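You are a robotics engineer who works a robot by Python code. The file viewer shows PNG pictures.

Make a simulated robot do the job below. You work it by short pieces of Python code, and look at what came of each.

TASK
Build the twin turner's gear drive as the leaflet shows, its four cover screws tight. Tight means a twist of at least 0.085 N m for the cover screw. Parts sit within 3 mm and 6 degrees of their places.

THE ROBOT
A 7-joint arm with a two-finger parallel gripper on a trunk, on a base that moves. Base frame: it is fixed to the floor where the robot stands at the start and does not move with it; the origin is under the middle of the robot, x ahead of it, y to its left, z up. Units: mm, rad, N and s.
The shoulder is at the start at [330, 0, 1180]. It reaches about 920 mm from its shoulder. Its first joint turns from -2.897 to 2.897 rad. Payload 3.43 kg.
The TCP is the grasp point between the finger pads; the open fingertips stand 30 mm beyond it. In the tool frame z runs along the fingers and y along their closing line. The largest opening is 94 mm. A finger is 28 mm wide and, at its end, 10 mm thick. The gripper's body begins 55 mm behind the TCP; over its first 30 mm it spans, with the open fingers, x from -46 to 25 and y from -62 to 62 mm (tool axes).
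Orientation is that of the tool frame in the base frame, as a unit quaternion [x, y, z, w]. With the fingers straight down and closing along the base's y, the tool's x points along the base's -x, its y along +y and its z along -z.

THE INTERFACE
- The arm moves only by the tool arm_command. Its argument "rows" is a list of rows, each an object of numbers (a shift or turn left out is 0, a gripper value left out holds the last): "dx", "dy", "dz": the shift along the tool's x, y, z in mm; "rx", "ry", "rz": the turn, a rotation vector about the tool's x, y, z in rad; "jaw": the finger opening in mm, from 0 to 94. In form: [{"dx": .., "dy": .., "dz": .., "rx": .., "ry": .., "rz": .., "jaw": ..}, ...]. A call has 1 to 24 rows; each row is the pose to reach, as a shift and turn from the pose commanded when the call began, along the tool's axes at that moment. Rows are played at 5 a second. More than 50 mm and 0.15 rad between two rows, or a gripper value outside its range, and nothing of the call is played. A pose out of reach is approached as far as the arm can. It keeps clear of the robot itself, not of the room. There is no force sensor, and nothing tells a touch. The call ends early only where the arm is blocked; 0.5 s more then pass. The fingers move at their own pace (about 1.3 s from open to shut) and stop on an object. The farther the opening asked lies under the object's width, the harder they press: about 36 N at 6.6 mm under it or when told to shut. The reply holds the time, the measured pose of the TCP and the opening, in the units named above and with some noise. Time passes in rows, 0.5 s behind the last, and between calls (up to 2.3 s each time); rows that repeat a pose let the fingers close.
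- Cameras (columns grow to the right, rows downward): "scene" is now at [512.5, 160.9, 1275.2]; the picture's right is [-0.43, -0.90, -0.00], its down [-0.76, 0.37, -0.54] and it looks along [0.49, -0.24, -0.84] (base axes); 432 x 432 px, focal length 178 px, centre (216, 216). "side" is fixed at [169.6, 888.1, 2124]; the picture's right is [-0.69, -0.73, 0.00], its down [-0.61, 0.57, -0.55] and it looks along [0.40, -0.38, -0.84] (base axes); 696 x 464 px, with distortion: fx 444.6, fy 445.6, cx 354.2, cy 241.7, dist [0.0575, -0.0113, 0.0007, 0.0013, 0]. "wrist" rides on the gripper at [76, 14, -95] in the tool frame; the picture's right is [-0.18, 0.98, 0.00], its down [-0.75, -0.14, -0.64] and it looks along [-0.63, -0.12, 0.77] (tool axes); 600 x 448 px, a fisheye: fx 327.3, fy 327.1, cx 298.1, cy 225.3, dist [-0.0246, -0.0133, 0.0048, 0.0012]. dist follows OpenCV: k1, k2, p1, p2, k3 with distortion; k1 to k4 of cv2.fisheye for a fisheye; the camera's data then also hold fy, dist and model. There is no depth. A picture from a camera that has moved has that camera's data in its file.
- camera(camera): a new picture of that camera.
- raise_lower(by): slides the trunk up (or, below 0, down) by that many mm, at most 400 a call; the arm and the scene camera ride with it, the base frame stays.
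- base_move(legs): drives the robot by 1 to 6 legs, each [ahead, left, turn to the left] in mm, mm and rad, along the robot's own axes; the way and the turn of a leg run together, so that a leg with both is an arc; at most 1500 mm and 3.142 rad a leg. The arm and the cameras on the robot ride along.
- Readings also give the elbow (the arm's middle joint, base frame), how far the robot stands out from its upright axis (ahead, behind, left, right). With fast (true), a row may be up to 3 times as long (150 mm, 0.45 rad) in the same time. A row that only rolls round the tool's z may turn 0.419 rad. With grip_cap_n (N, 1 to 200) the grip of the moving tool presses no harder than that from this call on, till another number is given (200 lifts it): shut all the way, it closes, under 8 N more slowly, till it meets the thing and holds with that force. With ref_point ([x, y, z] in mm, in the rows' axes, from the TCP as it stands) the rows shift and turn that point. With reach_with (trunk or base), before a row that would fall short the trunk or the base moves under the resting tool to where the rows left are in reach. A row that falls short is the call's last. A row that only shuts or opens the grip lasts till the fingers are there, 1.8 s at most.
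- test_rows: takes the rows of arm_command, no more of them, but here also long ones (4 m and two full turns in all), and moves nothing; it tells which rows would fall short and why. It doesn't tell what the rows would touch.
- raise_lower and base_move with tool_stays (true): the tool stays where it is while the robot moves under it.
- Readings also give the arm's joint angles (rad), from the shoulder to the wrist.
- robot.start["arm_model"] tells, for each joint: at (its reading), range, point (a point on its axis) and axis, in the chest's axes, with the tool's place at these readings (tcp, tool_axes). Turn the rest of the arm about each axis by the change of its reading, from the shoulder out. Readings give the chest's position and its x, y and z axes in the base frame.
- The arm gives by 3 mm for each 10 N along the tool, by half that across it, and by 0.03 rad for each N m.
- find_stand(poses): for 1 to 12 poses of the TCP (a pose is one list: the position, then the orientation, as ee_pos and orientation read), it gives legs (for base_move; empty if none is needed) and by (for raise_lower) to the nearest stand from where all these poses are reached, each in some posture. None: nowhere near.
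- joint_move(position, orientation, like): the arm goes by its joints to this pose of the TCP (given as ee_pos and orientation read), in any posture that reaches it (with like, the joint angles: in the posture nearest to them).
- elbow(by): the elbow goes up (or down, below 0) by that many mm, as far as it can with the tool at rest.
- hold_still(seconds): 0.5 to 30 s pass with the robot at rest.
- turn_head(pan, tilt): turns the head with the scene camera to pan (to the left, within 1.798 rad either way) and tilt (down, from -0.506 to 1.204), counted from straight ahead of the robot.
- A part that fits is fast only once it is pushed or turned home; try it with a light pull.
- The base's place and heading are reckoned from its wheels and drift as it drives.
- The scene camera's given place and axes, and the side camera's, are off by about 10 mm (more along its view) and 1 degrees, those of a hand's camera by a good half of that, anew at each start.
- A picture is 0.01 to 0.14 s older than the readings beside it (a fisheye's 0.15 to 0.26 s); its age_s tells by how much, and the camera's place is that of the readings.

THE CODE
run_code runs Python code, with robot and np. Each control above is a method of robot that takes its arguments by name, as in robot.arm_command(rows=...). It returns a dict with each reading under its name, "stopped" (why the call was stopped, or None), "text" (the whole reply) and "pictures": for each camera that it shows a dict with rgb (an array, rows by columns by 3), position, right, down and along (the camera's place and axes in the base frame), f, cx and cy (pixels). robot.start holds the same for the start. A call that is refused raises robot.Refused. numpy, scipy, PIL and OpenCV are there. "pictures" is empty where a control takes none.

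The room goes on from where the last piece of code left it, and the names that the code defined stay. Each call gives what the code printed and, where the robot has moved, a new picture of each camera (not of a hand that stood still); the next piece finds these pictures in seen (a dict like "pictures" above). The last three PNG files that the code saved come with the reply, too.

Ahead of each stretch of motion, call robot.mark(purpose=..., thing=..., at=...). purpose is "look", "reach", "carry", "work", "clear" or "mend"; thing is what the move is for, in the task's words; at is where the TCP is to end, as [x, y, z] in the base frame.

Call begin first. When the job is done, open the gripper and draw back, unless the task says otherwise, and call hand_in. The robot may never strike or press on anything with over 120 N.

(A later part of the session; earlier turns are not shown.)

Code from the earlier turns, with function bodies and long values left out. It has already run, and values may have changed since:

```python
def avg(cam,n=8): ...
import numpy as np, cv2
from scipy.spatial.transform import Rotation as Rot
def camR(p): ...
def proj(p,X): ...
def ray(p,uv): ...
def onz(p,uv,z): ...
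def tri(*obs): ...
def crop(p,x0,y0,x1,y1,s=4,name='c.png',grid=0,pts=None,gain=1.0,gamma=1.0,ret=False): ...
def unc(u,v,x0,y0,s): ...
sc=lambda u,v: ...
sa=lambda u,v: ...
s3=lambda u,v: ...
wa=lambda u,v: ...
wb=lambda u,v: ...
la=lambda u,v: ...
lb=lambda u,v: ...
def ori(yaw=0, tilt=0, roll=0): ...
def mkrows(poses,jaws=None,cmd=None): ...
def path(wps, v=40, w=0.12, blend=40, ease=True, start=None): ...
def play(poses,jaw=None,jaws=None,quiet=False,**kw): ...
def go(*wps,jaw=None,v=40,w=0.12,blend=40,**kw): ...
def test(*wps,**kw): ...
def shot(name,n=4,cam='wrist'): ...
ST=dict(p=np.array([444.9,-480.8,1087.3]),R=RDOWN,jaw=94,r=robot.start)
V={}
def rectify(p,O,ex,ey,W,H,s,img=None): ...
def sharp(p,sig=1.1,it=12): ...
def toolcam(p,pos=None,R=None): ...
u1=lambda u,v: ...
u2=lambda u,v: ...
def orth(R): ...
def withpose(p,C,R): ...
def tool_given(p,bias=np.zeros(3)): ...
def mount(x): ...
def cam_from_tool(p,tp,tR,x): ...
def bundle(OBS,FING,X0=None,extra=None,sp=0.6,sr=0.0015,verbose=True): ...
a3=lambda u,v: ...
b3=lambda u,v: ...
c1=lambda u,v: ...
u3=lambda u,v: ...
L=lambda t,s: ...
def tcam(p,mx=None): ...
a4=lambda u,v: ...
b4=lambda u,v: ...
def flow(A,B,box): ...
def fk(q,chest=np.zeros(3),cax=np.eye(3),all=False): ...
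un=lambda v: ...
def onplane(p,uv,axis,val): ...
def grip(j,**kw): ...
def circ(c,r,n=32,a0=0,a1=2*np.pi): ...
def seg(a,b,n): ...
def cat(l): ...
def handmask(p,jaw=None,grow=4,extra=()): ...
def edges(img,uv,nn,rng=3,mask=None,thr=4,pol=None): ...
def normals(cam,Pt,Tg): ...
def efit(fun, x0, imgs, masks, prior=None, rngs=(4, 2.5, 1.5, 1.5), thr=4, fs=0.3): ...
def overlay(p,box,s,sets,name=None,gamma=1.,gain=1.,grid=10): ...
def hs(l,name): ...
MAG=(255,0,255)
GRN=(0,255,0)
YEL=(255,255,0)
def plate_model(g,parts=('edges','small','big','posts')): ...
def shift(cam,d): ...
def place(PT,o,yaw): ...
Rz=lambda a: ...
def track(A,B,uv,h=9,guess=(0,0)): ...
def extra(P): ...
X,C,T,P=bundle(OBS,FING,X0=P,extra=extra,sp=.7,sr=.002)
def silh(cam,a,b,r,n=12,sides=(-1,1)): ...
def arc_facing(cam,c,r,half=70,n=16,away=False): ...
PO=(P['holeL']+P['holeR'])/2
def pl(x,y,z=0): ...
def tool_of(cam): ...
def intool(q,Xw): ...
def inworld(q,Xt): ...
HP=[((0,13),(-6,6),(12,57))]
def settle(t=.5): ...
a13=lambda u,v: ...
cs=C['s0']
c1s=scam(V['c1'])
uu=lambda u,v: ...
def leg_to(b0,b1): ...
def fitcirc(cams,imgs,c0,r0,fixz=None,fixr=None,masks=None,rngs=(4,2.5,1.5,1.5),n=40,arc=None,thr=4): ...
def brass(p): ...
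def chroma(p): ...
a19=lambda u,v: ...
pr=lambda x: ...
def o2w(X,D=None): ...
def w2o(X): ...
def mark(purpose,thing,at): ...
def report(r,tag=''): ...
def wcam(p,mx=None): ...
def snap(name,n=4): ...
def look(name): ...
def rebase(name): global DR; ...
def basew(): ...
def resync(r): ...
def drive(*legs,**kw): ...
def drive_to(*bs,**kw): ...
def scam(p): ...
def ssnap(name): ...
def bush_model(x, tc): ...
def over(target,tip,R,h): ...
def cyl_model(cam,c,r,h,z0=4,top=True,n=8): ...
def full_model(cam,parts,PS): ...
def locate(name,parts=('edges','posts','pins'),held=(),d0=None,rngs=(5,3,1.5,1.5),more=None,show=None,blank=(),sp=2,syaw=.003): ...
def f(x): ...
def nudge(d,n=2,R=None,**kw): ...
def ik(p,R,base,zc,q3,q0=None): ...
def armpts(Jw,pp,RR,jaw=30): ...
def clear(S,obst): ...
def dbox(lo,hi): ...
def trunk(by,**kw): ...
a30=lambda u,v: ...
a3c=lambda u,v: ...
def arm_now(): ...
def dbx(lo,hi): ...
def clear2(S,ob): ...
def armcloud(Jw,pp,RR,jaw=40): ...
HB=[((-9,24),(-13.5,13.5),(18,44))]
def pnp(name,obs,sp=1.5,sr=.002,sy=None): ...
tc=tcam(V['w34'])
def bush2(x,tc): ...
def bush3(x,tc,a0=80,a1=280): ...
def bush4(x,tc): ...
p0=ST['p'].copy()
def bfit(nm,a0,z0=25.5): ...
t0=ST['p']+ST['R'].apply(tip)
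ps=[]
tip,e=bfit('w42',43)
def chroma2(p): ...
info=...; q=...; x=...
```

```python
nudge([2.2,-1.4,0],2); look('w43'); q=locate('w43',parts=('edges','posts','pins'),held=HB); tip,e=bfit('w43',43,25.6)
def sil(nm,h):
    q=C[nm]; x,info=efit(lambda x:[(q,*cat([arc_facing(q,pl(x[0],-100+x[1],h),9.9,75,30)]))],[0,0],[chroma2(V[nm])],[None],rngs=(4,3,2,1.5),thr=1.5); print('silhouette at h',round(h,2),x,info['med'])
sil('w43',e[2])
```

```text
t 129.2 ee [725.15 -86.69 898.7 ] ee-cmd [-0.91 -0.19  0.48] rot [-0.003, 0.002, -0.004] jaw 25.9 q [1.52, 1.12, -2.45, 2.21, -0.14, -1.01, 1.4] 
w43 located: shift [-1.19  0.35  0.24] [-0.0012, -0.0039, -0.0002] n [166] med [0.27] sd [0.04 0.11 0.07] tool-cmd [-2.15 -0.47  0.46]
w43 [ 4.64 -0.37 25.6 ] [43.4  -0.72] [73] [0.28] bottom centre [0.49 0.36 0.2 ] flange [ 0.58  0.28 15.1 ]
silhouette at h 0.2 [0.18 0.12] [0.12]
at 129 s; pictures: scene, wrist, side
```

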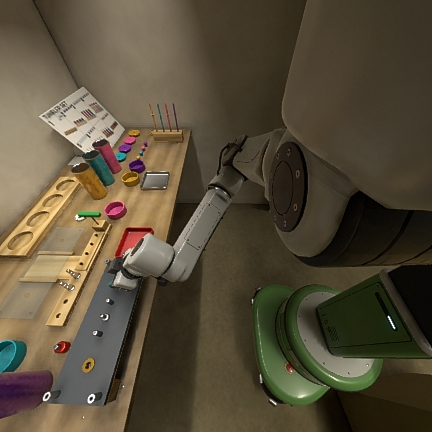

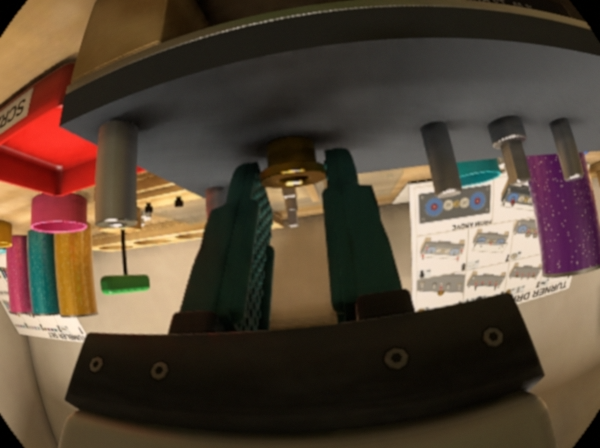

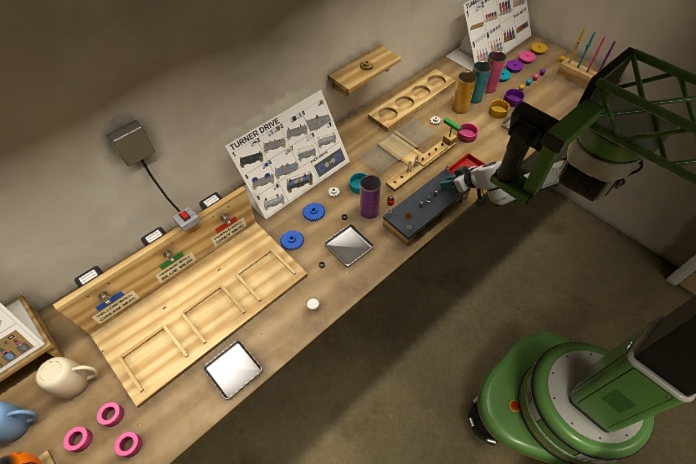

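```python
mark('work','brass bushing into the right hole',pl(-12,-100,33))
p0=ST['p'].copy()
r=play([(p0+d,ST['R']) for d in np.array([[-.1,-.1,-1],[-.2,-.1,-2.5],[-.3,-.1,-4],[-.3,-.1,-5.5]])],quiet=True)
look('w44'); q=locate('w44',parts=('edges','posts','pins'),held=HB); tip,e=bfit('w44',43,25.6); sil('w44',0)
overlay(V['w44'],(252,115,335,205),7,[(proj(q,circ(pl(0,-100),10)[0]),YEL)],'a.png',gamma=.6,gain=1.5)
```

```text
t 130.7 ee [725.53 -87.2  897.6 ] ee-cmd [-0.23 -0.6   4.88] rot [-0.001, -0.011, -0.004] jaw 25.9 q [1.53, 1.11, -2.46, 2.2, -0.16, -1.0, 1.4] 
w44 located: shift [-1.55 -0.43  0.43] [-0.0014, -0.0051, -0.001] n [165] med [0.23] sd [0.04 0.12 0.07] tool-cmd [-1.65 -0.33  5.16]
w44 [ 4.52 -0.34 25.6 ] [46.53 -0.73] [80] [0.35] bottom centre [ 0.35  0.42 -0.35] flange [ 1.1   0.34 14.53]
silhouette at h 0 [0.53 0.19] [0.15]
at 131 s; pictures: scene, wrist, side, a.png
```

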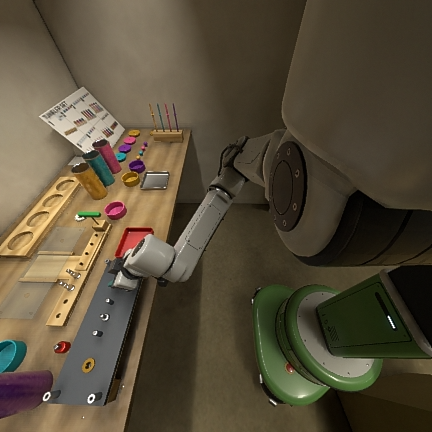

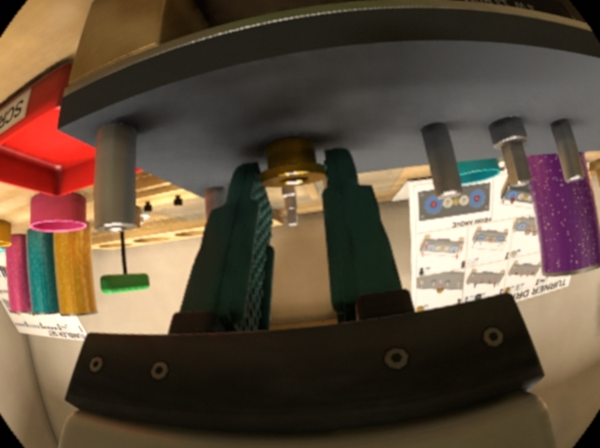

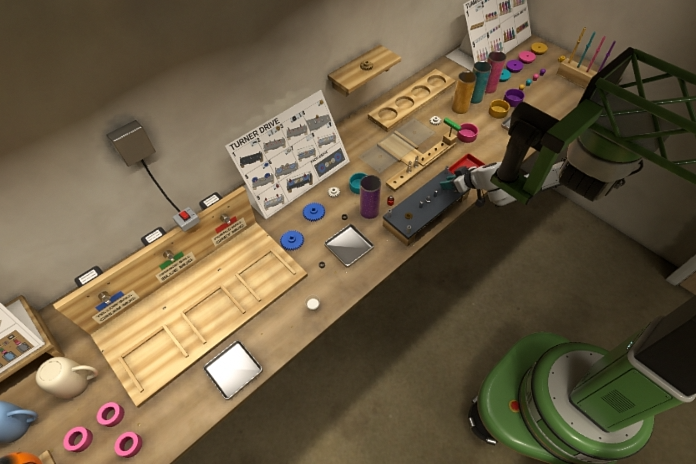

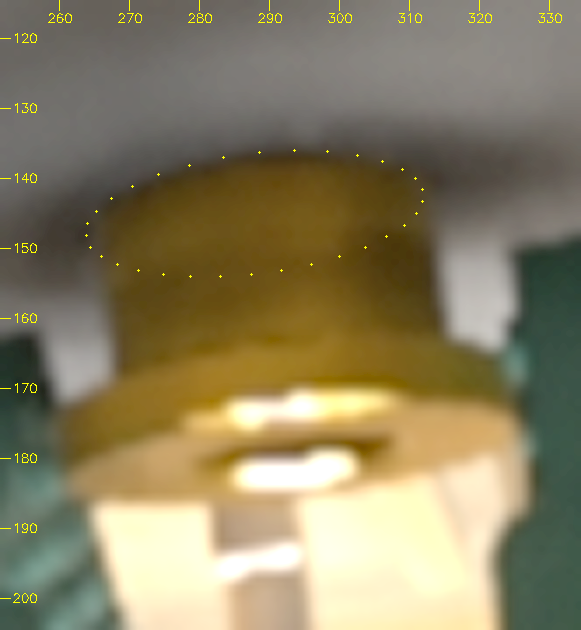

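```python
tc=tcam(V['w34'])
def bsz(nm,c0,ang,zs,thr=8):
    R=Rot.from_euler('y',np.radians(ang))
    def f(x):
        c=np.array([x[0],x[1],c0[2]]); L=[silh(tc,c+R.apply([0,0,zs[0]]),c+R.apply([0,0,zs[1]]),x[2],10)]
        Pt,Tg=circ((0,0,0),x[3],40,np.radians(100),np.radians(265)); L.append((R.apply(Pt)+c,R.apply(Tg))); return [(tc,*cat(L))]
    x,info=efit(f,[c0[0],c0[1],9.9,13.35],[V[nm]['f32']],[None],rngs=(2,1.5,1.5),thr=thr); print(nm,x,info['n'],info['med'],info['sd']); return f(x)[0]
for nm,c0,ang in (('w34',(6.05,-.26,25.5),24.6),('w42',(4.7,-.4,25.5),43.5),('w43',(4.7,-.4,25.5),43.5),('w44',(4.55,-.35,25.6),46.5),('w38',(5.3,-.35,25.5),39)):
    bsz(nm,c0,ang,(7,12))
for nm,c0,ang in (('w24',(3.45,0,25.7),0),('w34',(6.05,-.26,25.5),24.6)):
    R=Rot.from_euler('y',np.radians(ang))
    def f(x):
        Pt,Tg=circ((0,x[2],x[1]),x[0],40,np.radians(-50),np.radians(68)); return [(tc,R.apply(Pt)+c0,R.apply(Tg))]
    x,info=efit(f,[9.9,13.8,0],[V[nm]['f32']],[None],rngs=(2,1.5,1.5),thr=8); print(nm,'end arc r, depth, y',x,info['n'],info['med'],info['sd'])
hs([crop(sharp(V[k]),255,128,330,200,7,grid=10,ret=True,gamma=.6,gain=1.4) for k in('w24','w34','w42')],'a.png')
```

```text
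w34 [ 5.94 -0.25  9.91 13.17] [49] [0.14] [0.1  0.04 0.05 0.12]
w42 [ 5.03 -0.08  9.86 14.23] [46] [0.15] [0.14 0.03 0.03 0.34]
w43 [ 4.97 -0.09  9.88 14.09] [46] [0.17] [0.14 0.04 0.04 0.34]
w44 [ 5.01 -0.11  9.88 14.97] [43] [0.21] [0.15 0.04 0.04 0.42]
w38 [ 5.46 -0.46 10.07 13.51] [43] [0.14] [0.1  0.08 0.1  0.17]
w24 end arc r, depth, y [ 9.68 13.93 -0.03] [40] [0.07] [0.11 0.29 0.04]
w34 end arc r, depth, y [10.07 14.21  0.13] [40] [0.11] [0.13 0.15 0.05]
at 131 s; pictures: a.png
```

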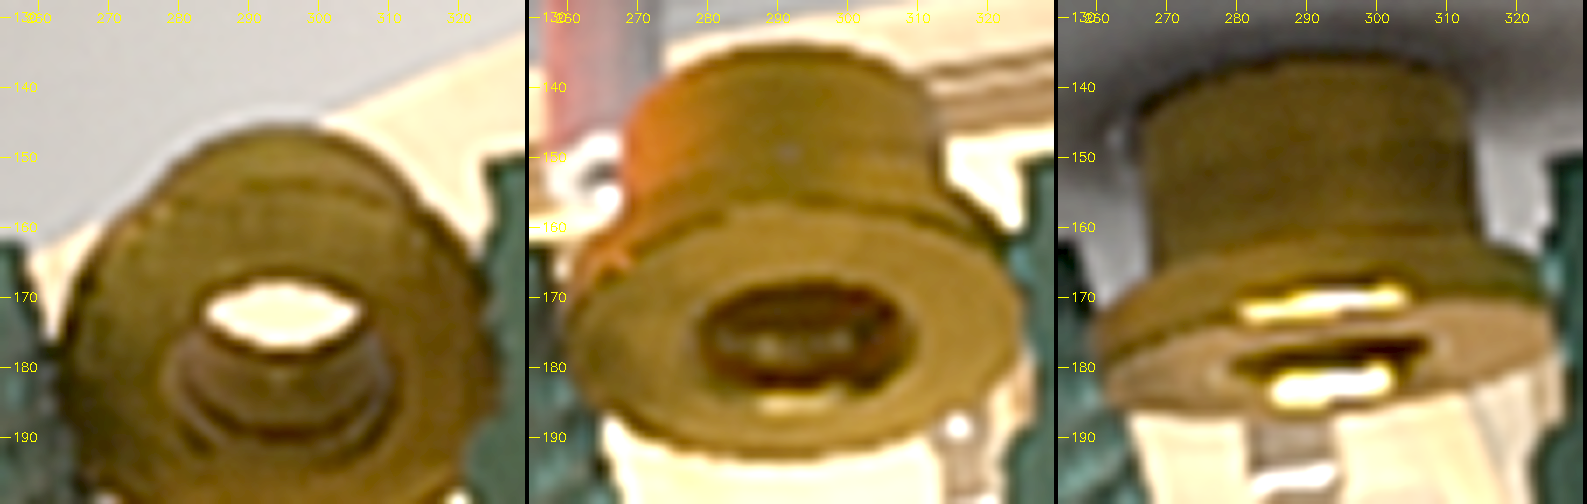

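```python
p0=ST['p'].copy()
r=play([(p0+d,ST['R']) for d in np.array([[0,0,2.6],[-.1,-.3,2.6],[-.2,-.6,2.6],[-.3,-.9,2.6]])],quiet=True)
look('w45'); q=locate('w45',parts=('edges','posts','pins'),held=HB); tip,e=bfit('w45',46,25.6); sil('w45',0)
```

```text
t 132.3 ee [725.15 -86.79 898.1 ] ee-cmd [-0.32  0.71  2.78] rot [0.001, -0.0, -0.003] jaw 25.9 q [1.53, 1.11, -2.46, 2.2, -0.14, -1.0, 1.4] 
w45 located: shift [-1.13  0.49  0.69] [-0.0013, -0.0048, -0.001] n [165] med [0.22] sd [0.04 0.11 0.06] tool-cmd [-1.89  0.32  2.54]
w45 [ 4.51 -0.49 25.6 ] [46.73 -0.31] [83] [0.36] bottom centre [-0.56  0.04 -0.47] flange [ 0.37  0.   14.4 ]
silhouette at h 0 [-0.32  0.29] [0.15]
at 132 s; pictures: scene, wrist, side
```

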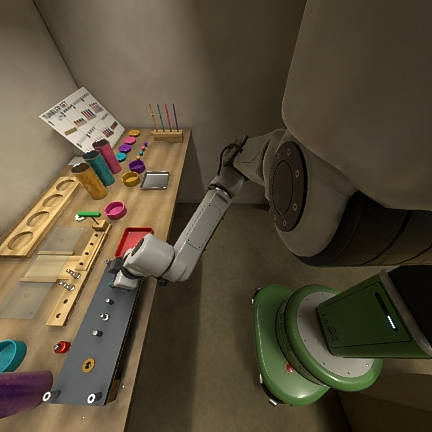

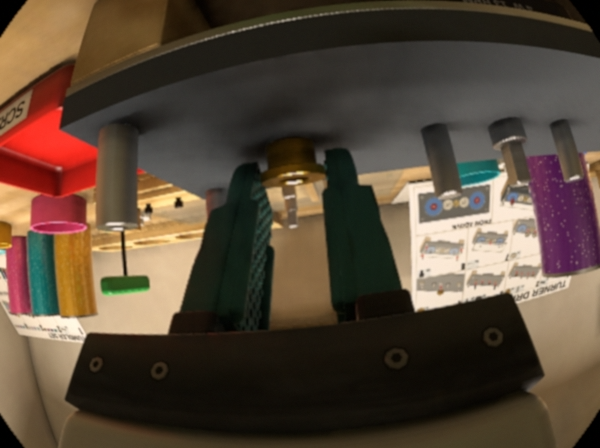

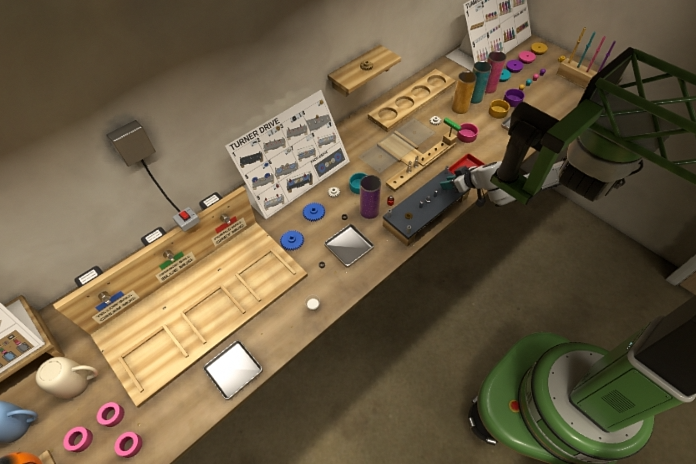

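```python
p0=ST['p'].copy()
r=play([(p0+d,ST['R']) for d in np.array([[.3,0,1.3],[1,0,1.3],[1.7,0,1.3],[2.4,0,1.2]])],quiet=True)
look('w46'); q=locate('w46',parts=('edges','posts','pins'),held=HB); tip,e=bfit('w46',46,25.6); sil('w46',0)
```

```text
t 134.1 ee [724.95 -86.68 898.5 ] ee-cmd [-2.91  0.82  1.98] rot [-0.001, 0.002, -0.004] jaw 25.9 q [1.52, 1.12, -2.46, 2.2, -0.14, -1.0, 1.42] 
w46 located: shift [-0.8   0.09  0.29] [-0.0019, -0.0032, 0.0] n [165] med [0.22] sd [0.04 0.11 0.06] tool-cmd [-2.95 -0.49  1.19]
w46 [ 4.48 -0.5  25.6 ] [47.38 -0.26] [83] [0.45] bottom centre [ 0.54 -0.88 -0.63] flange [ 1.68 -0.88 14.23]
silhouette at h 0 [ 0.59 -0.3 ] [0.15]
at 134 s; pictures: scene, wrist, side
```

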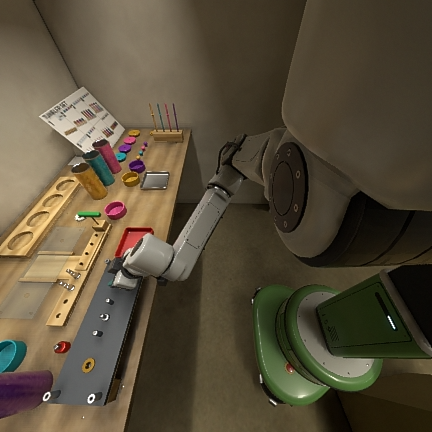

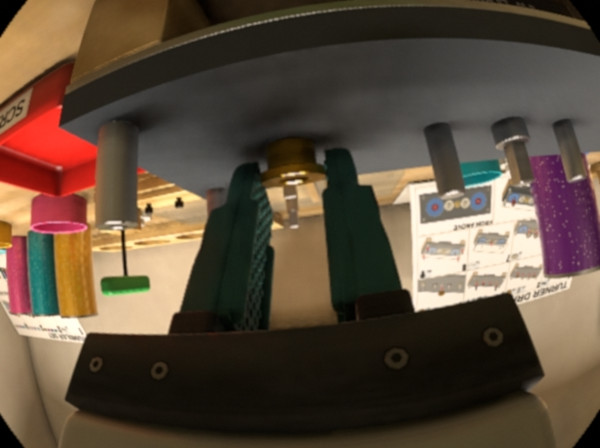

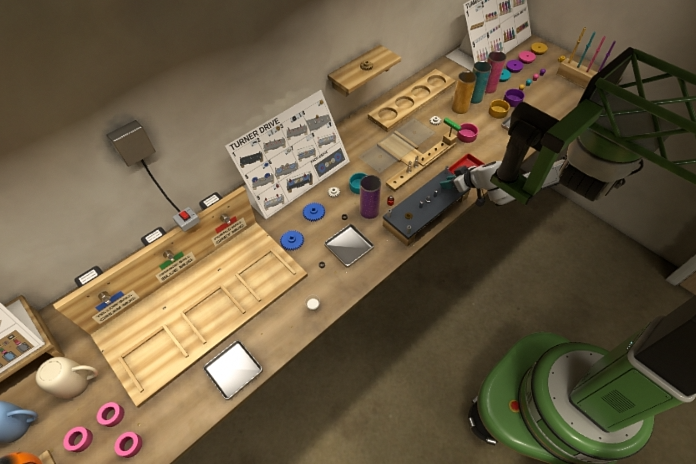

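```python
p0=ST['p'].copy()
r=play([(p0+d,ST['R']) for d in np.array([[.3,.4,0],[.7,.8,-.2],[1.1,.9,-.4],[1.5,.9,-.6]])],quiet=True)
look('w47'); q=locate('w47',parts=('edges','posts','pins'),held=HB); tip,e=bfit('w47',47,25.6); sil('w47',0)
hs([overlay(V[k],(252,120,335,195),7,[(proj(C[k],circ(pl(0,-100),10)[0]),YEL)],gamma=.55,gain=1.8) for k in('w44','w47')],'a.png')
```

```text
t 135.5 ee [727.09 -88.35 896.5 ] ee-cmd [-2.27 -1.76  0.58] rot [-0.001, 0.002, -0.004] jaw 25.9 q [1.52, 1.12, -2.45, 2.19, -0.14, -1.0, 1.42] 
w47 located: shift [-1.49  0.69  0.42] [-0.0033, -0.0051, -0.0015] n [157] med [0.21] sd [0.04 0.11 0.06] tool-cmd [-3.21 -0.96 -0.02]
w47 [ 4.37 -0.44 25.6 ] [45.53 -0.53] [94] [0.27] bottom centre [ 2.32 -0.36 -2.4 ] flange [ 2.99 -0.4  12.48]
silhouette at h 0 [ 0.9  -0.11] [0.12]
at 136 s; pictures: scene, wrist, side, a.png
```

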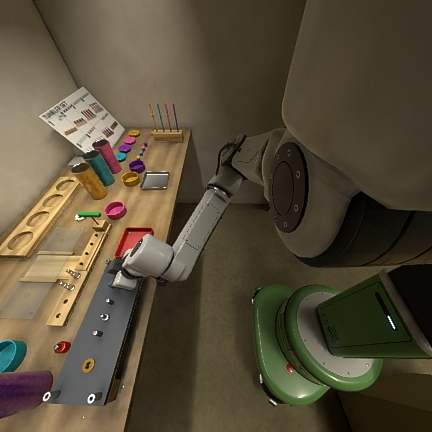

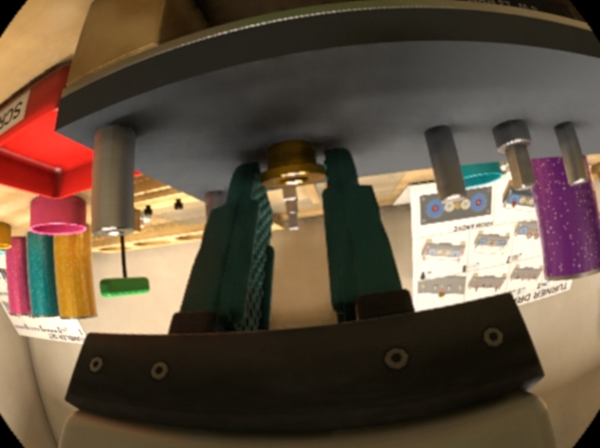

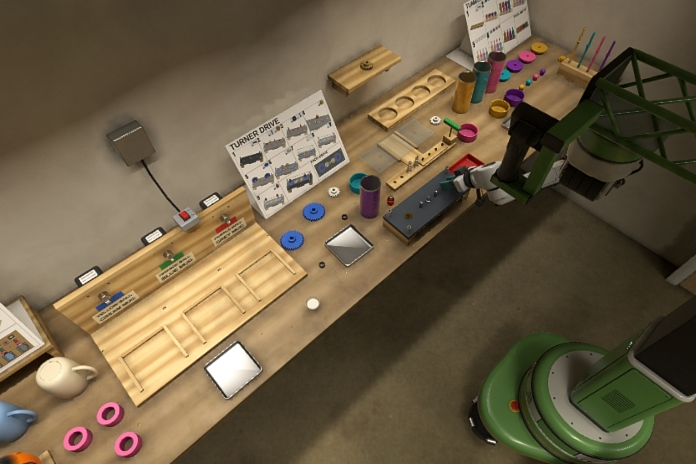

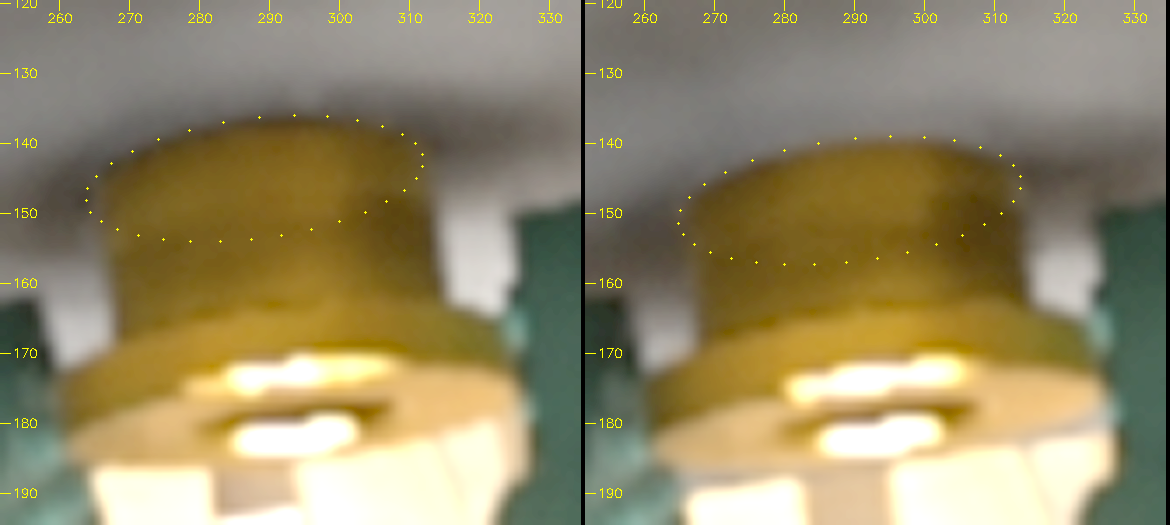

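```python
p0=ST['p'].copy()
r=play([(p0+d,ST['R']) for d in np.array([[-.3,0,-1.5],[-.6,0,-3],[-.8,0,-4.5]])],quiet=True)
look('w48'); q=locate('w48',parts=('edges','posts','pins'),held=HB); tip,e=bfit('w48',44,25.6); print('corner',inworld(q,[14,0,30.9])-pl(0,-100))
```

```text
t 136.7 ee [726.06 -86.42 894.1 ] ee-cmd [-2.5   0.18  2.68] rot [-0.002, -0.0, -0.006] jaw 25.9 q [1.52, 1.11, -2.46, 2.18, -0.14, -1.0, 1.42] 
w48 located: shift [-1.01 -0.49  0.04] [-0.0016, -0.0058, -0.0028] n [158] med [0.25] sd [0.04 0.11 0.07] tool-cmd [-2.67 -0.94  2.14]
w48 [ 4.38 -0.32 25.6 ] [46.88 -0.21] [76] [0.22] bottom centre [ 1.77 -0.29 -4.71] flange [ 2.75 -0.27 10.16]
corner [-0.65  0.02 -0.28]
at 137 s; pictures: scene, wrist, side
```

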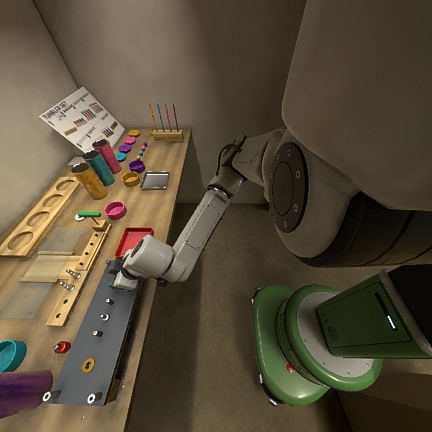

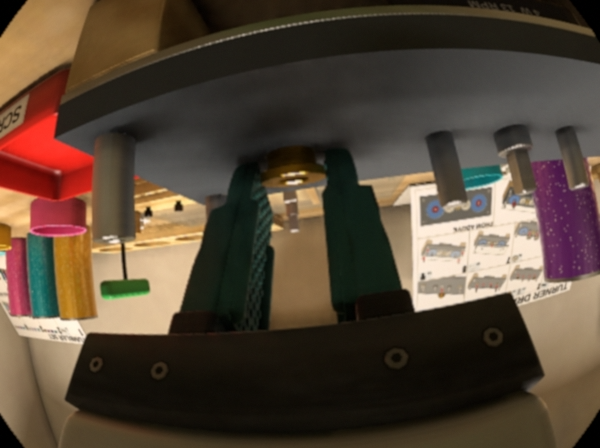

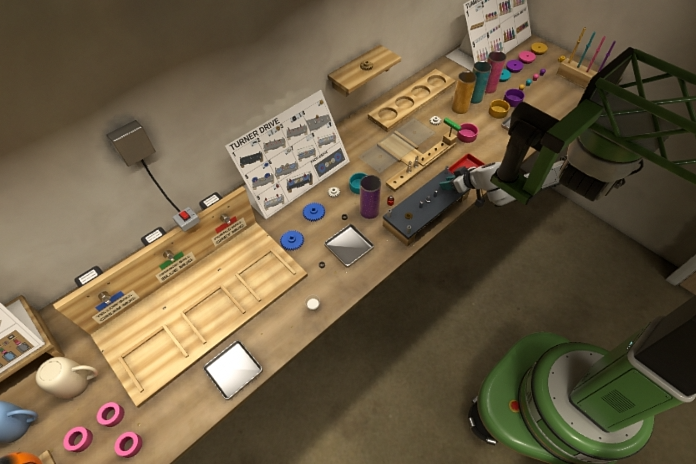

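```python
grip(34,quiet=True)
g=pl(0,-100,30.9+18)+[1.5,.8,-.8]
ps=path([(ST['p']+[0,0,22],ori(0,36)),(g+[0,0,4],ori(0,10)),(g,ori(0))],v=20,w=.14,blend=10)
js=[None]*len(ps); js[3]=12
r=play(ps,jaws=js)
w=look('w49'); q=locate('w49',parts=('edges','posts','pins'),held=[((-14,14),(-14,14),(34,48))]); print(intool(q,pl(0,-100)))
overlay(V['w49'],(252,120,335,195),7,[(proj(q,circ(pl(0,-100,h),13.4)[0]),c_) for h,c_ in((4,YEL),(10,GRN))],'a.png',gamma=.6,gain=1.5)
```

```text
t 139.4 ee [738.81 -88.04 911.2 ] ee-cmd [-0.1 -1.1  1.4] rot [-0.004, 0.004, -0.007] jaw 11.9 q [1.09, 1.45, -2.14, 2.12, 1.14, -1.17, 1.17] 
 t 139.9 ee [738.71 -87.94 911.1 ] ee-cmd [-0.2  -0.99  1.3 ] rot [-0.004, 0.004, -0.007] jaw 11.9 q [1.09, 1.45, -2.14, 2.12, 1.14, -1.17, 1.17] 
w49 located: shift [-1.01  0.37 -0.13] [0.001, -0.0042, 0.0019] n [175] med [0.21] sd [0.12 0.13 0.1 ] tool-cmd [-1.43 -0.77  1.37]
[ 0.1   0.18 49.47]
at 140 s; pictures: scene, wrist, side, a.png
```

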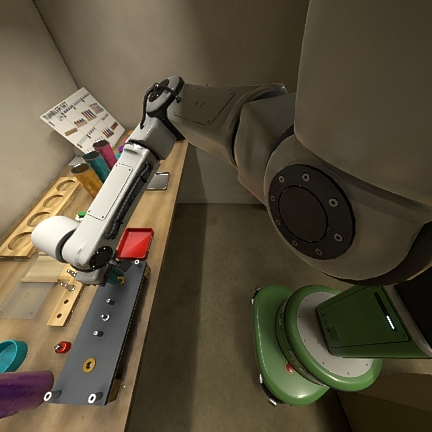

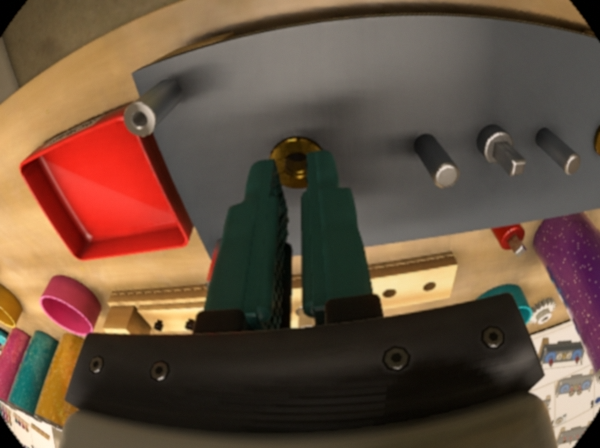

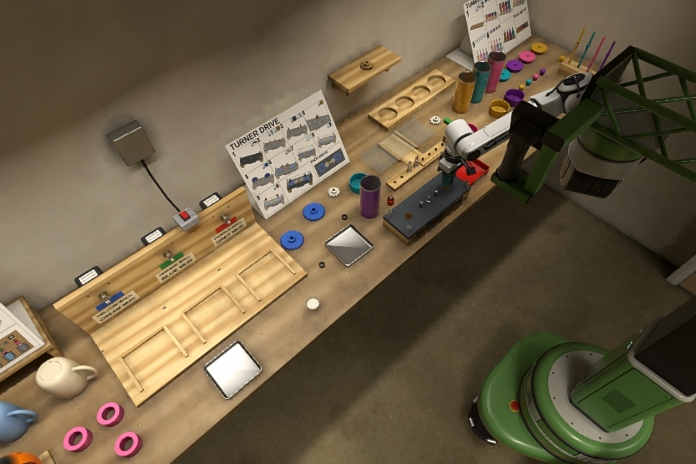

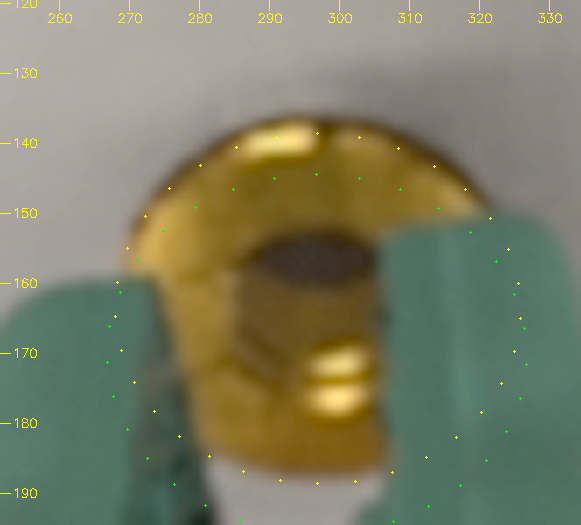

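```python
mark('work','press the right bushing home',pl(0,-100,35))
p0=ST['p'].copy()
r=play([(p0+[0,0,-z],ST['R']) for z in (6,12,16,19.5,22)],quiet=True); report(r); print('tips above plate',o2w(r['ee_pos'])[2]-30.9-PO[2])
q16=C['w16']; q24=C['w24']; q29=C['w29']; q25=C['w27']
print('sp1',tri((q16,(475,203.5)),(q25,(473.5,289)),(q29,(462.5,185))))
print('sp2',tri((q16,(595,129.5)),(q29,(575,117)),(cs,s3(434,871)),(c1s,uu(984,745))))
for z in (955,965,975):
    x,info=efit(lambda x:[(q24,*circ((x[0],x[1],z),x[2],40))],[*onz(q24,(498.5,208),z)[:2],38],[V['w24']['f32']],[handmask(V['w24'])],rngs=(6,4,2,1.5)); 
    x2,info2=efit(lambda x:[(C['w34'],*circ((x[0],x[1],z),x[2],40))],[*onz(C['w34'],(564,224),z)[:2],38],[V['w34']['f32']],[handmask(V['w34'])],rngs=(6,4,2,1.5)); print(z,x,info['med'],x2,info2['med'],onz(cs,s3(773,303),z))
hs([crop(V['w24'],480,110,600,260,6,grid=10,ret=True),crop(V['w27'],440,250,560,340,6,grid=10,ret=True)],'a.png')
s2=shot('s2',4,'side'); c4=ssnap('c4'); hs([crop(s2,425,110,500,200,8,ret=True,gamma=.8),crop(c4,20,200,150,310,7,ret=True,gamma=.8)],'b.png')
```

```text
t 141.1 ee [737.63 -87.4  895.3 ] ee-cmd [-1.28 -0.46  7.5 ] rot [-0.002, 0.004, -0.007] jaw 11.7 q [1.08, 1.42, -2.16, 2.09, 1.12, -1.16, 1.16] 
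tips above plate 2.6961807069486667
sp1 (array([927.5 , 251.76, 804.63]), array([1.39, 0.53, 0.86]))
sp2 (array([828.6 , 443.61, 807.79]), array([0.69, 2.22, 2.66, 3.68]))
955 [885.5  162.02  36.75] [0.2] [901.36 175.04  34.4 ] [0.26] [885.93 161.52 955.  ]
965 [874.8  157.73  34.87] [0.2] [860.68 136.76  37.87] [0.6] [879.8  167.71 965.  ]
975 [860.99 150.77  36.65] [0.6] [831.46 109.62  32.06] [0.65] [873.67 173.9  975.  ]
at 141 s; pictures: scene, wrist, side, a.png, b.png
```

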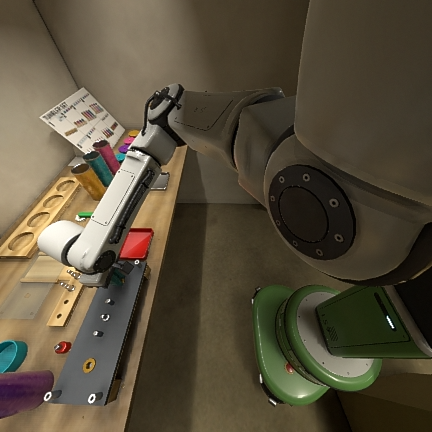

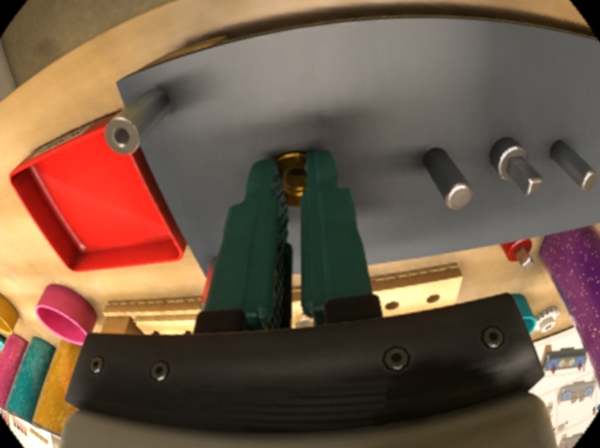

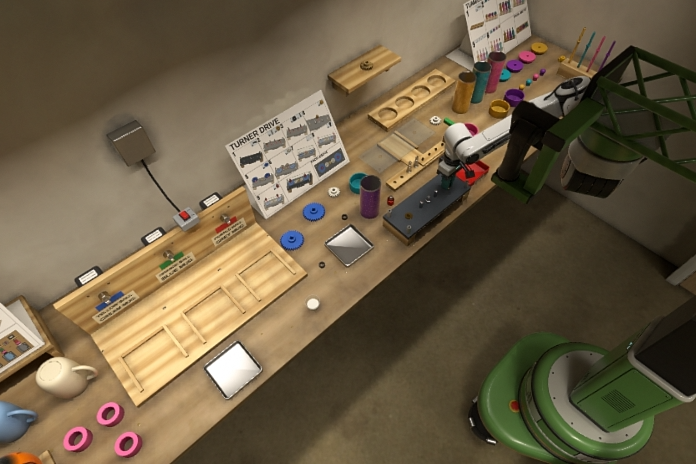

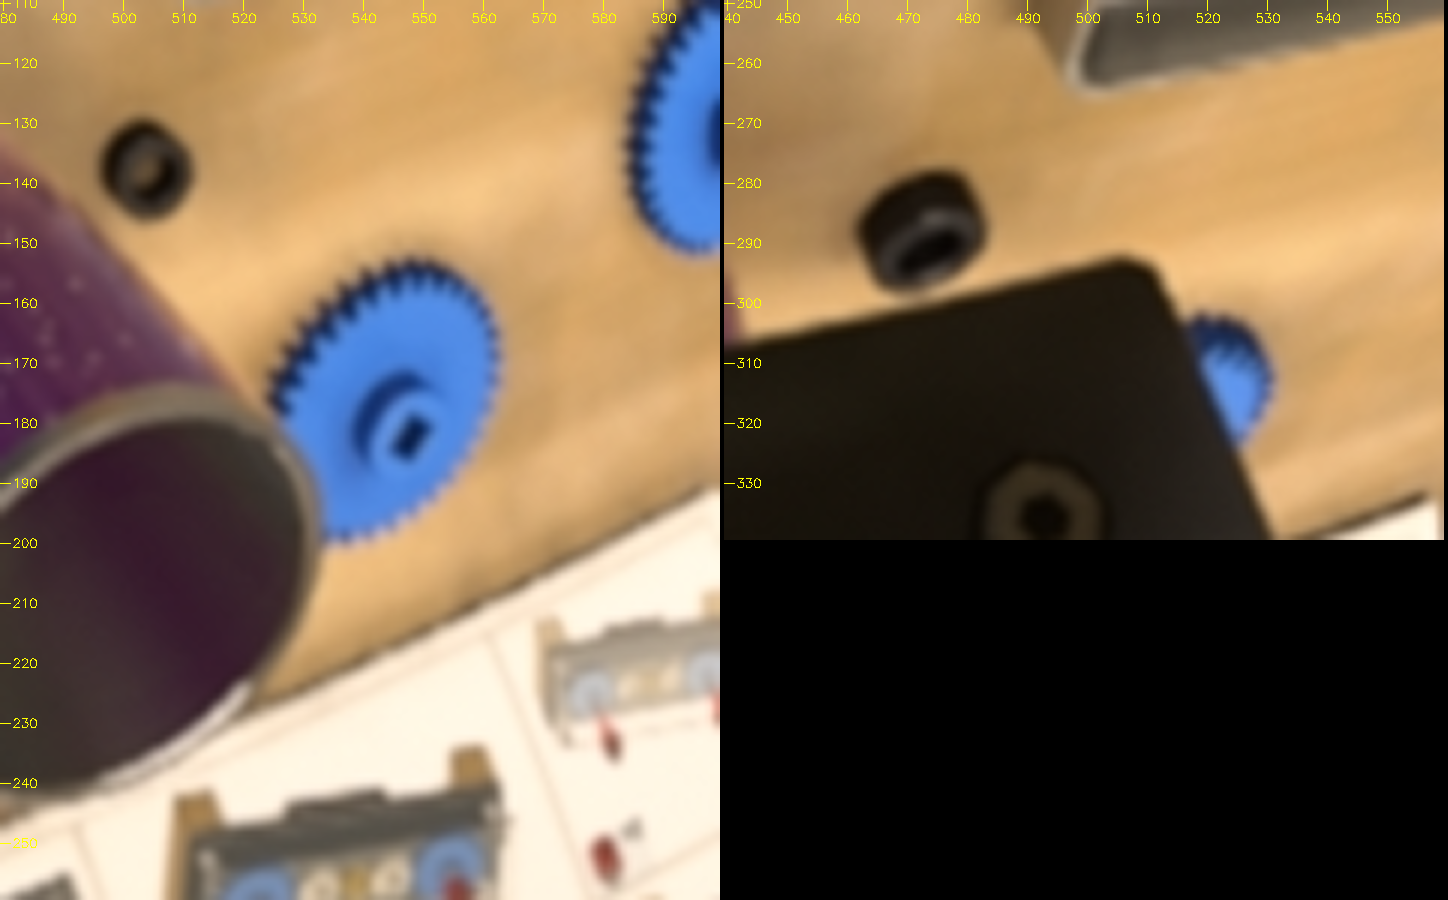

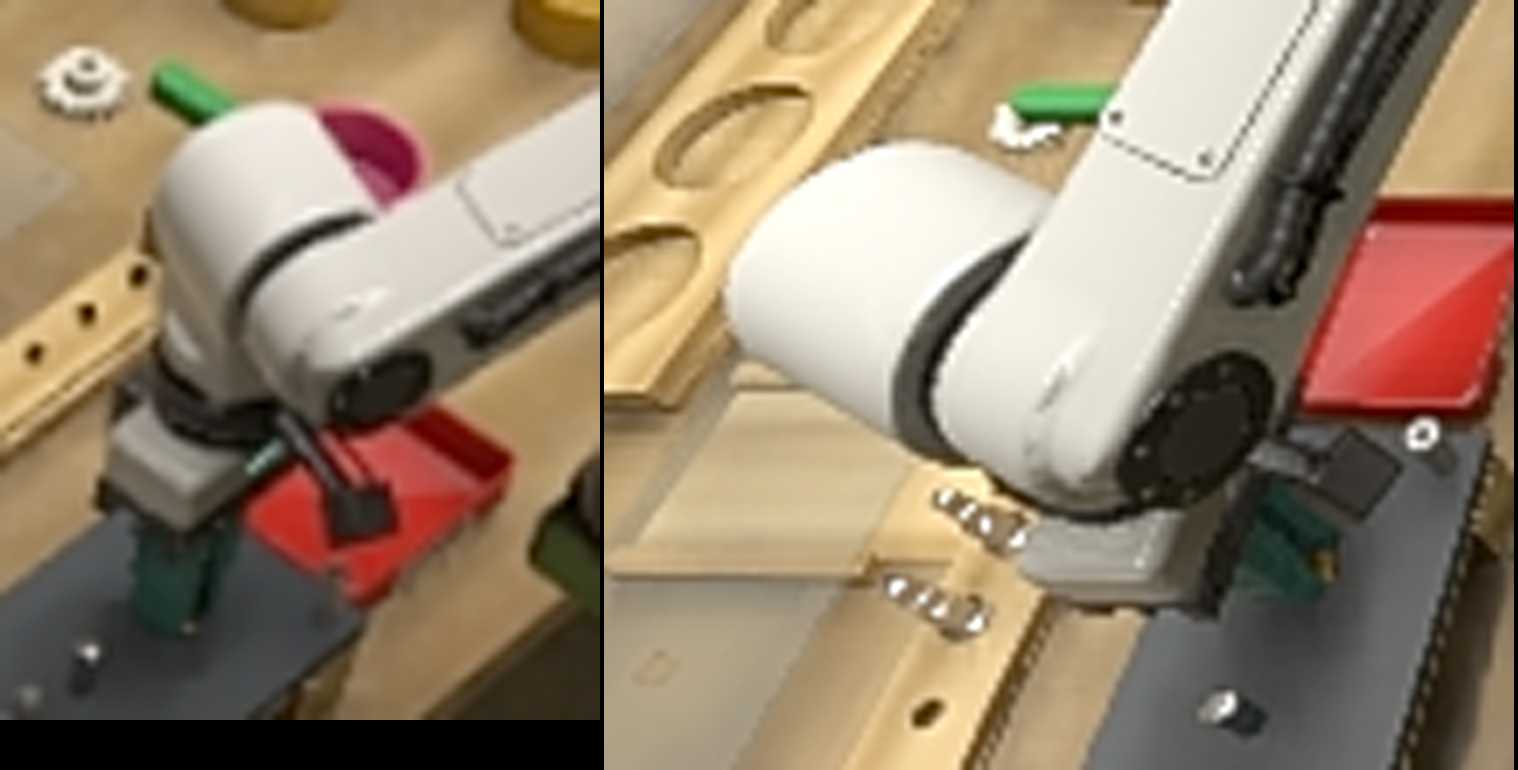

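```python
mark('clear','brass bushing (right)',[750,-40,1010])
r=go((ST['p']+[0,0,70],None),([755,-50,1010],None),v=40,jaw=36,quiet=True)
mark('reach','spacer',[929,251,832])
trunk(-135,tool_stays=True)
SP1=np.array([927.5,251.8,810]); Rs=ori(-25)
wp=[([880,230,1040],ori(-20)),([929,251,1000],Rs),([929,251,935],Rs)]; test(*wp,v=45,blend=60)
r=go(*wp,v=45,blend=60); w=look('w50')
TB=np.array([884,162,958.]); overlay(w,(0,0,600,330),2.5,[(proj(w,circ(TB,37)[0]),MAG),(proj(w,circ(TB*[1,1,0]+[0,0,800],33)[0]),MAG),(proj(w,circ(SP1,10)[0]),GRN)],'a.png',grid=20)
```

```text
t 145.3 ee [ 753.93  -51.83 1012.5 ] ee-cmd [-1.07 -1.83  2.5 ] rot [-0.002, 0.004, -0.007] jaw 35.7 q [1.08, 1.81, -1.62, 2.26, 1.72, -1.39, 1.18] 
12 rows
every row is in reach
 t 148.5 ee [930.47 249.35 935.2 ] ee-cmd [ 1.47 -1.65  0.2 ] rot [-0.002, -0.001, -0.004] jaw 35.7 q [0.08, 1.62, -1.78, 1.23, 1.68, -1.4, 1.58] 
 t 149.0 ee [930.48 249.45 935.3 ] ee-cmd [ 1.48 -1.55  0.3 ] rot [-0.002, -0.001, -0.004] jaw 35.7 q [0.08, 1.62, -1.78, 1.23, 1.68, -1.4, 1.58]
at 149 s; pictures: scene, wrist, side, a.png
```

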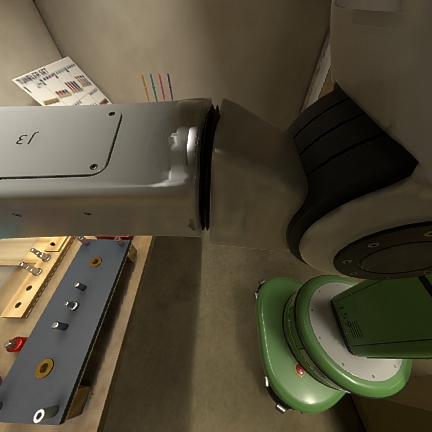

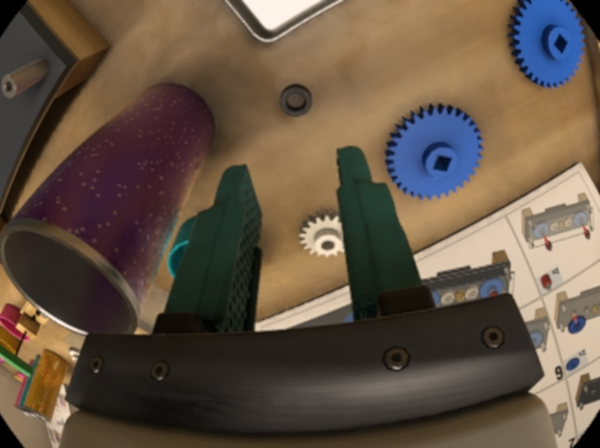

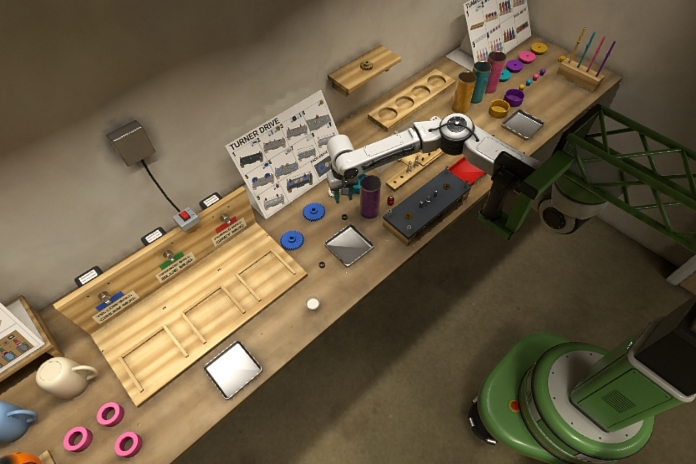

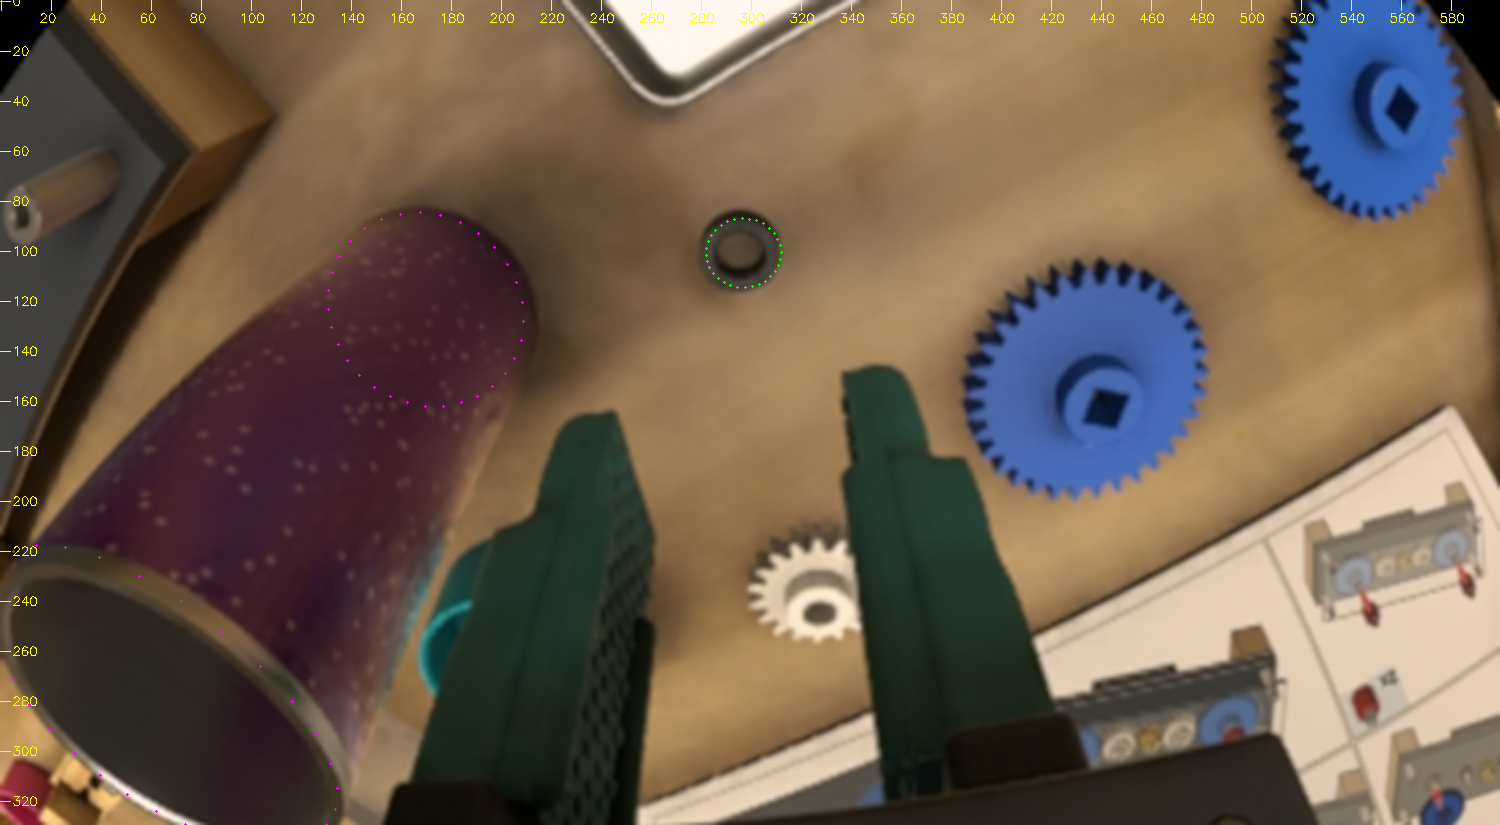

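```python
def gray(p): return p['f32'].mean(-1)
def ring_model(c,x,zb=800.3):
    return (c,*cat([arc_facing(c,(x[0],x[1],zb+x[3]),x[2],88,24,away=True),arc_facing(c,(x[0],x[1],zb),x[2],88,24)]))
w50=wcam(V['w50'])
for nm,c in (('w50',w50),('w27',C['w27']),('w25',C['w25']),('w16',C['w16'])):
    x,info=efit(lambda x:[ring_model(c,x)],[927.5,251.5,11,9],[V[nm]['f32']],[None],rngs=(4,3,2,1.5)); print(nm,x,info['n'],info['med'],info['sd'])
    if nm=='w50': xs=x
x,info=efit(lambda x:[(w50,*circ((x[0],x[1],800.3+xs[3]),x[2],30,-1.9,1.0))],[xs[0],xs[1],6.5],[V['w50']['f32']],[None],rngs=(2,1.5),prior=lambda x:(x[:2]-xs[:2])/.1); print('bore',x)
print('tumbler clearance',np.linalg.norm((intool(w50,TB)-[0,0,0])[:2]),intool(w50,TB))
overlay(w50,(272,76,322,122),14,[(proj(w50,ring_model(w50,xs)[1]),GRN)],'a.png',gamma=.6)
```

```text
w50 [927.94 250.05  11.09   7.23] [48] [0.13] [0.11 0.1  0.09 0.64]
w27 [926.46 251.    10.41   8.74] [48] [0.07] [0.2  0.12 0.12 0.24]
w25 [926.73 250.6   10.41   8.71] [48] [0.06] [0.21 0.13 0.13 0.26]
w16 [926.22 250.49  10.32   8.35] [48] [0.06] [0.21 0.16 0.15 0.41]
bore [927.92 250.13   7.08]
tumbler clearance 99.3427419811553 [  6.02 -99.16 -23.  ]
at 149 s; pictures: a.png
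```

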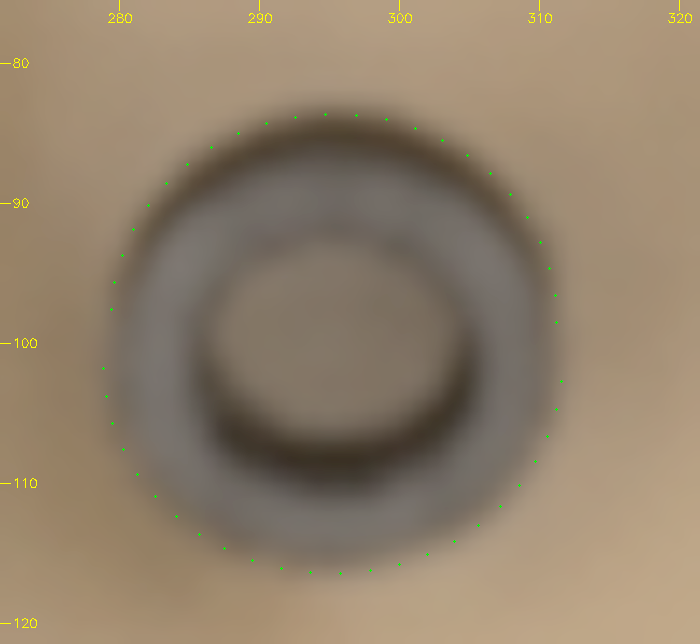

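```python
def togo(w,target,tool_pt): return np.array(target)-inworld(w,tool_pt)
d=togo(w50,[927.9,250.1,802.3],[3,0,30.9]); print(d)
r=go((ST['p']+d*[1,1,.3],None),(ST['p']+d,None),v=28,quiet=True)
r=grip(0); w51=snap('w51'); assert 18<r['grip_width']<23
mark('carry','spacer onto the left pin',pl(3,37.5,33))
g=pl(3,37.5,30+32.5+5)-[-1,-1.3,1]
r=go((ST['p']+[0,0,175],None),([800,150,1030],ori(-10)),(g+[0,0,40],ori(0)),(g,ori(0)),v=42,blend=40)
w=look('w52'); HS=[((-9,15),(-11,11),(23,33))]
q=locate('w52',parts=('edges','posts','pin-1'),held=HS)
hs([overlay(V['w51'],(252,125,335,215),8,[],gamma=.6,gain=1.5),overlay(V['w52'],(252,125,335,215),8,[(proj(q,circ(pl(0,37.5,30),5)[0]),YEL),(proj(q,circ(pl(0,37.5,0),5.9)[0]),YEL)],gamma=.6,gain=1.5)],'a.png')
```

```text
[  -1.11   -0.26 -101.72]
 t 151.7 ee [931.04 248.33 835.1 ] ee-cmd [ 3.15 -2.41  1.82] rot [-0.002, -0.001, -0.004] jaw 20.7 q [0.04, 1.46, -1.86, 1.13, 1.59, -1.27, 1.55] 
 t 155.1 ee [743.11  49.89 929.6 ] ee-cmd [-0.39 -1.1   1.4 ] rot [-0.002, 0.006, -0.013] jaw 20.7 q [0.82, 1.71, -1.82, 2.29, 1.52, -1.3, 1.47] 
 t 155.6 ee [743.12  50.09 929.7 ] ee-cmd [-0.39 -0.9   1.5 ] rot [-0.002, 0.006, -0.013] jaw 20.7 q [0.82, 1.71, -1.82, 2.29, 1.52, -1.3, 1.47] 
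w52 located: shift [-0.08 -0.04  0.8 ] [-0.0012, -0.0006, 0.0005] n [262] med [0.17] sd [0.12 0.11 0.08] tool-cmd [-0.25 -1.52  2.68]
at 156 s; pictures: scene, wrist, side, a.png
```

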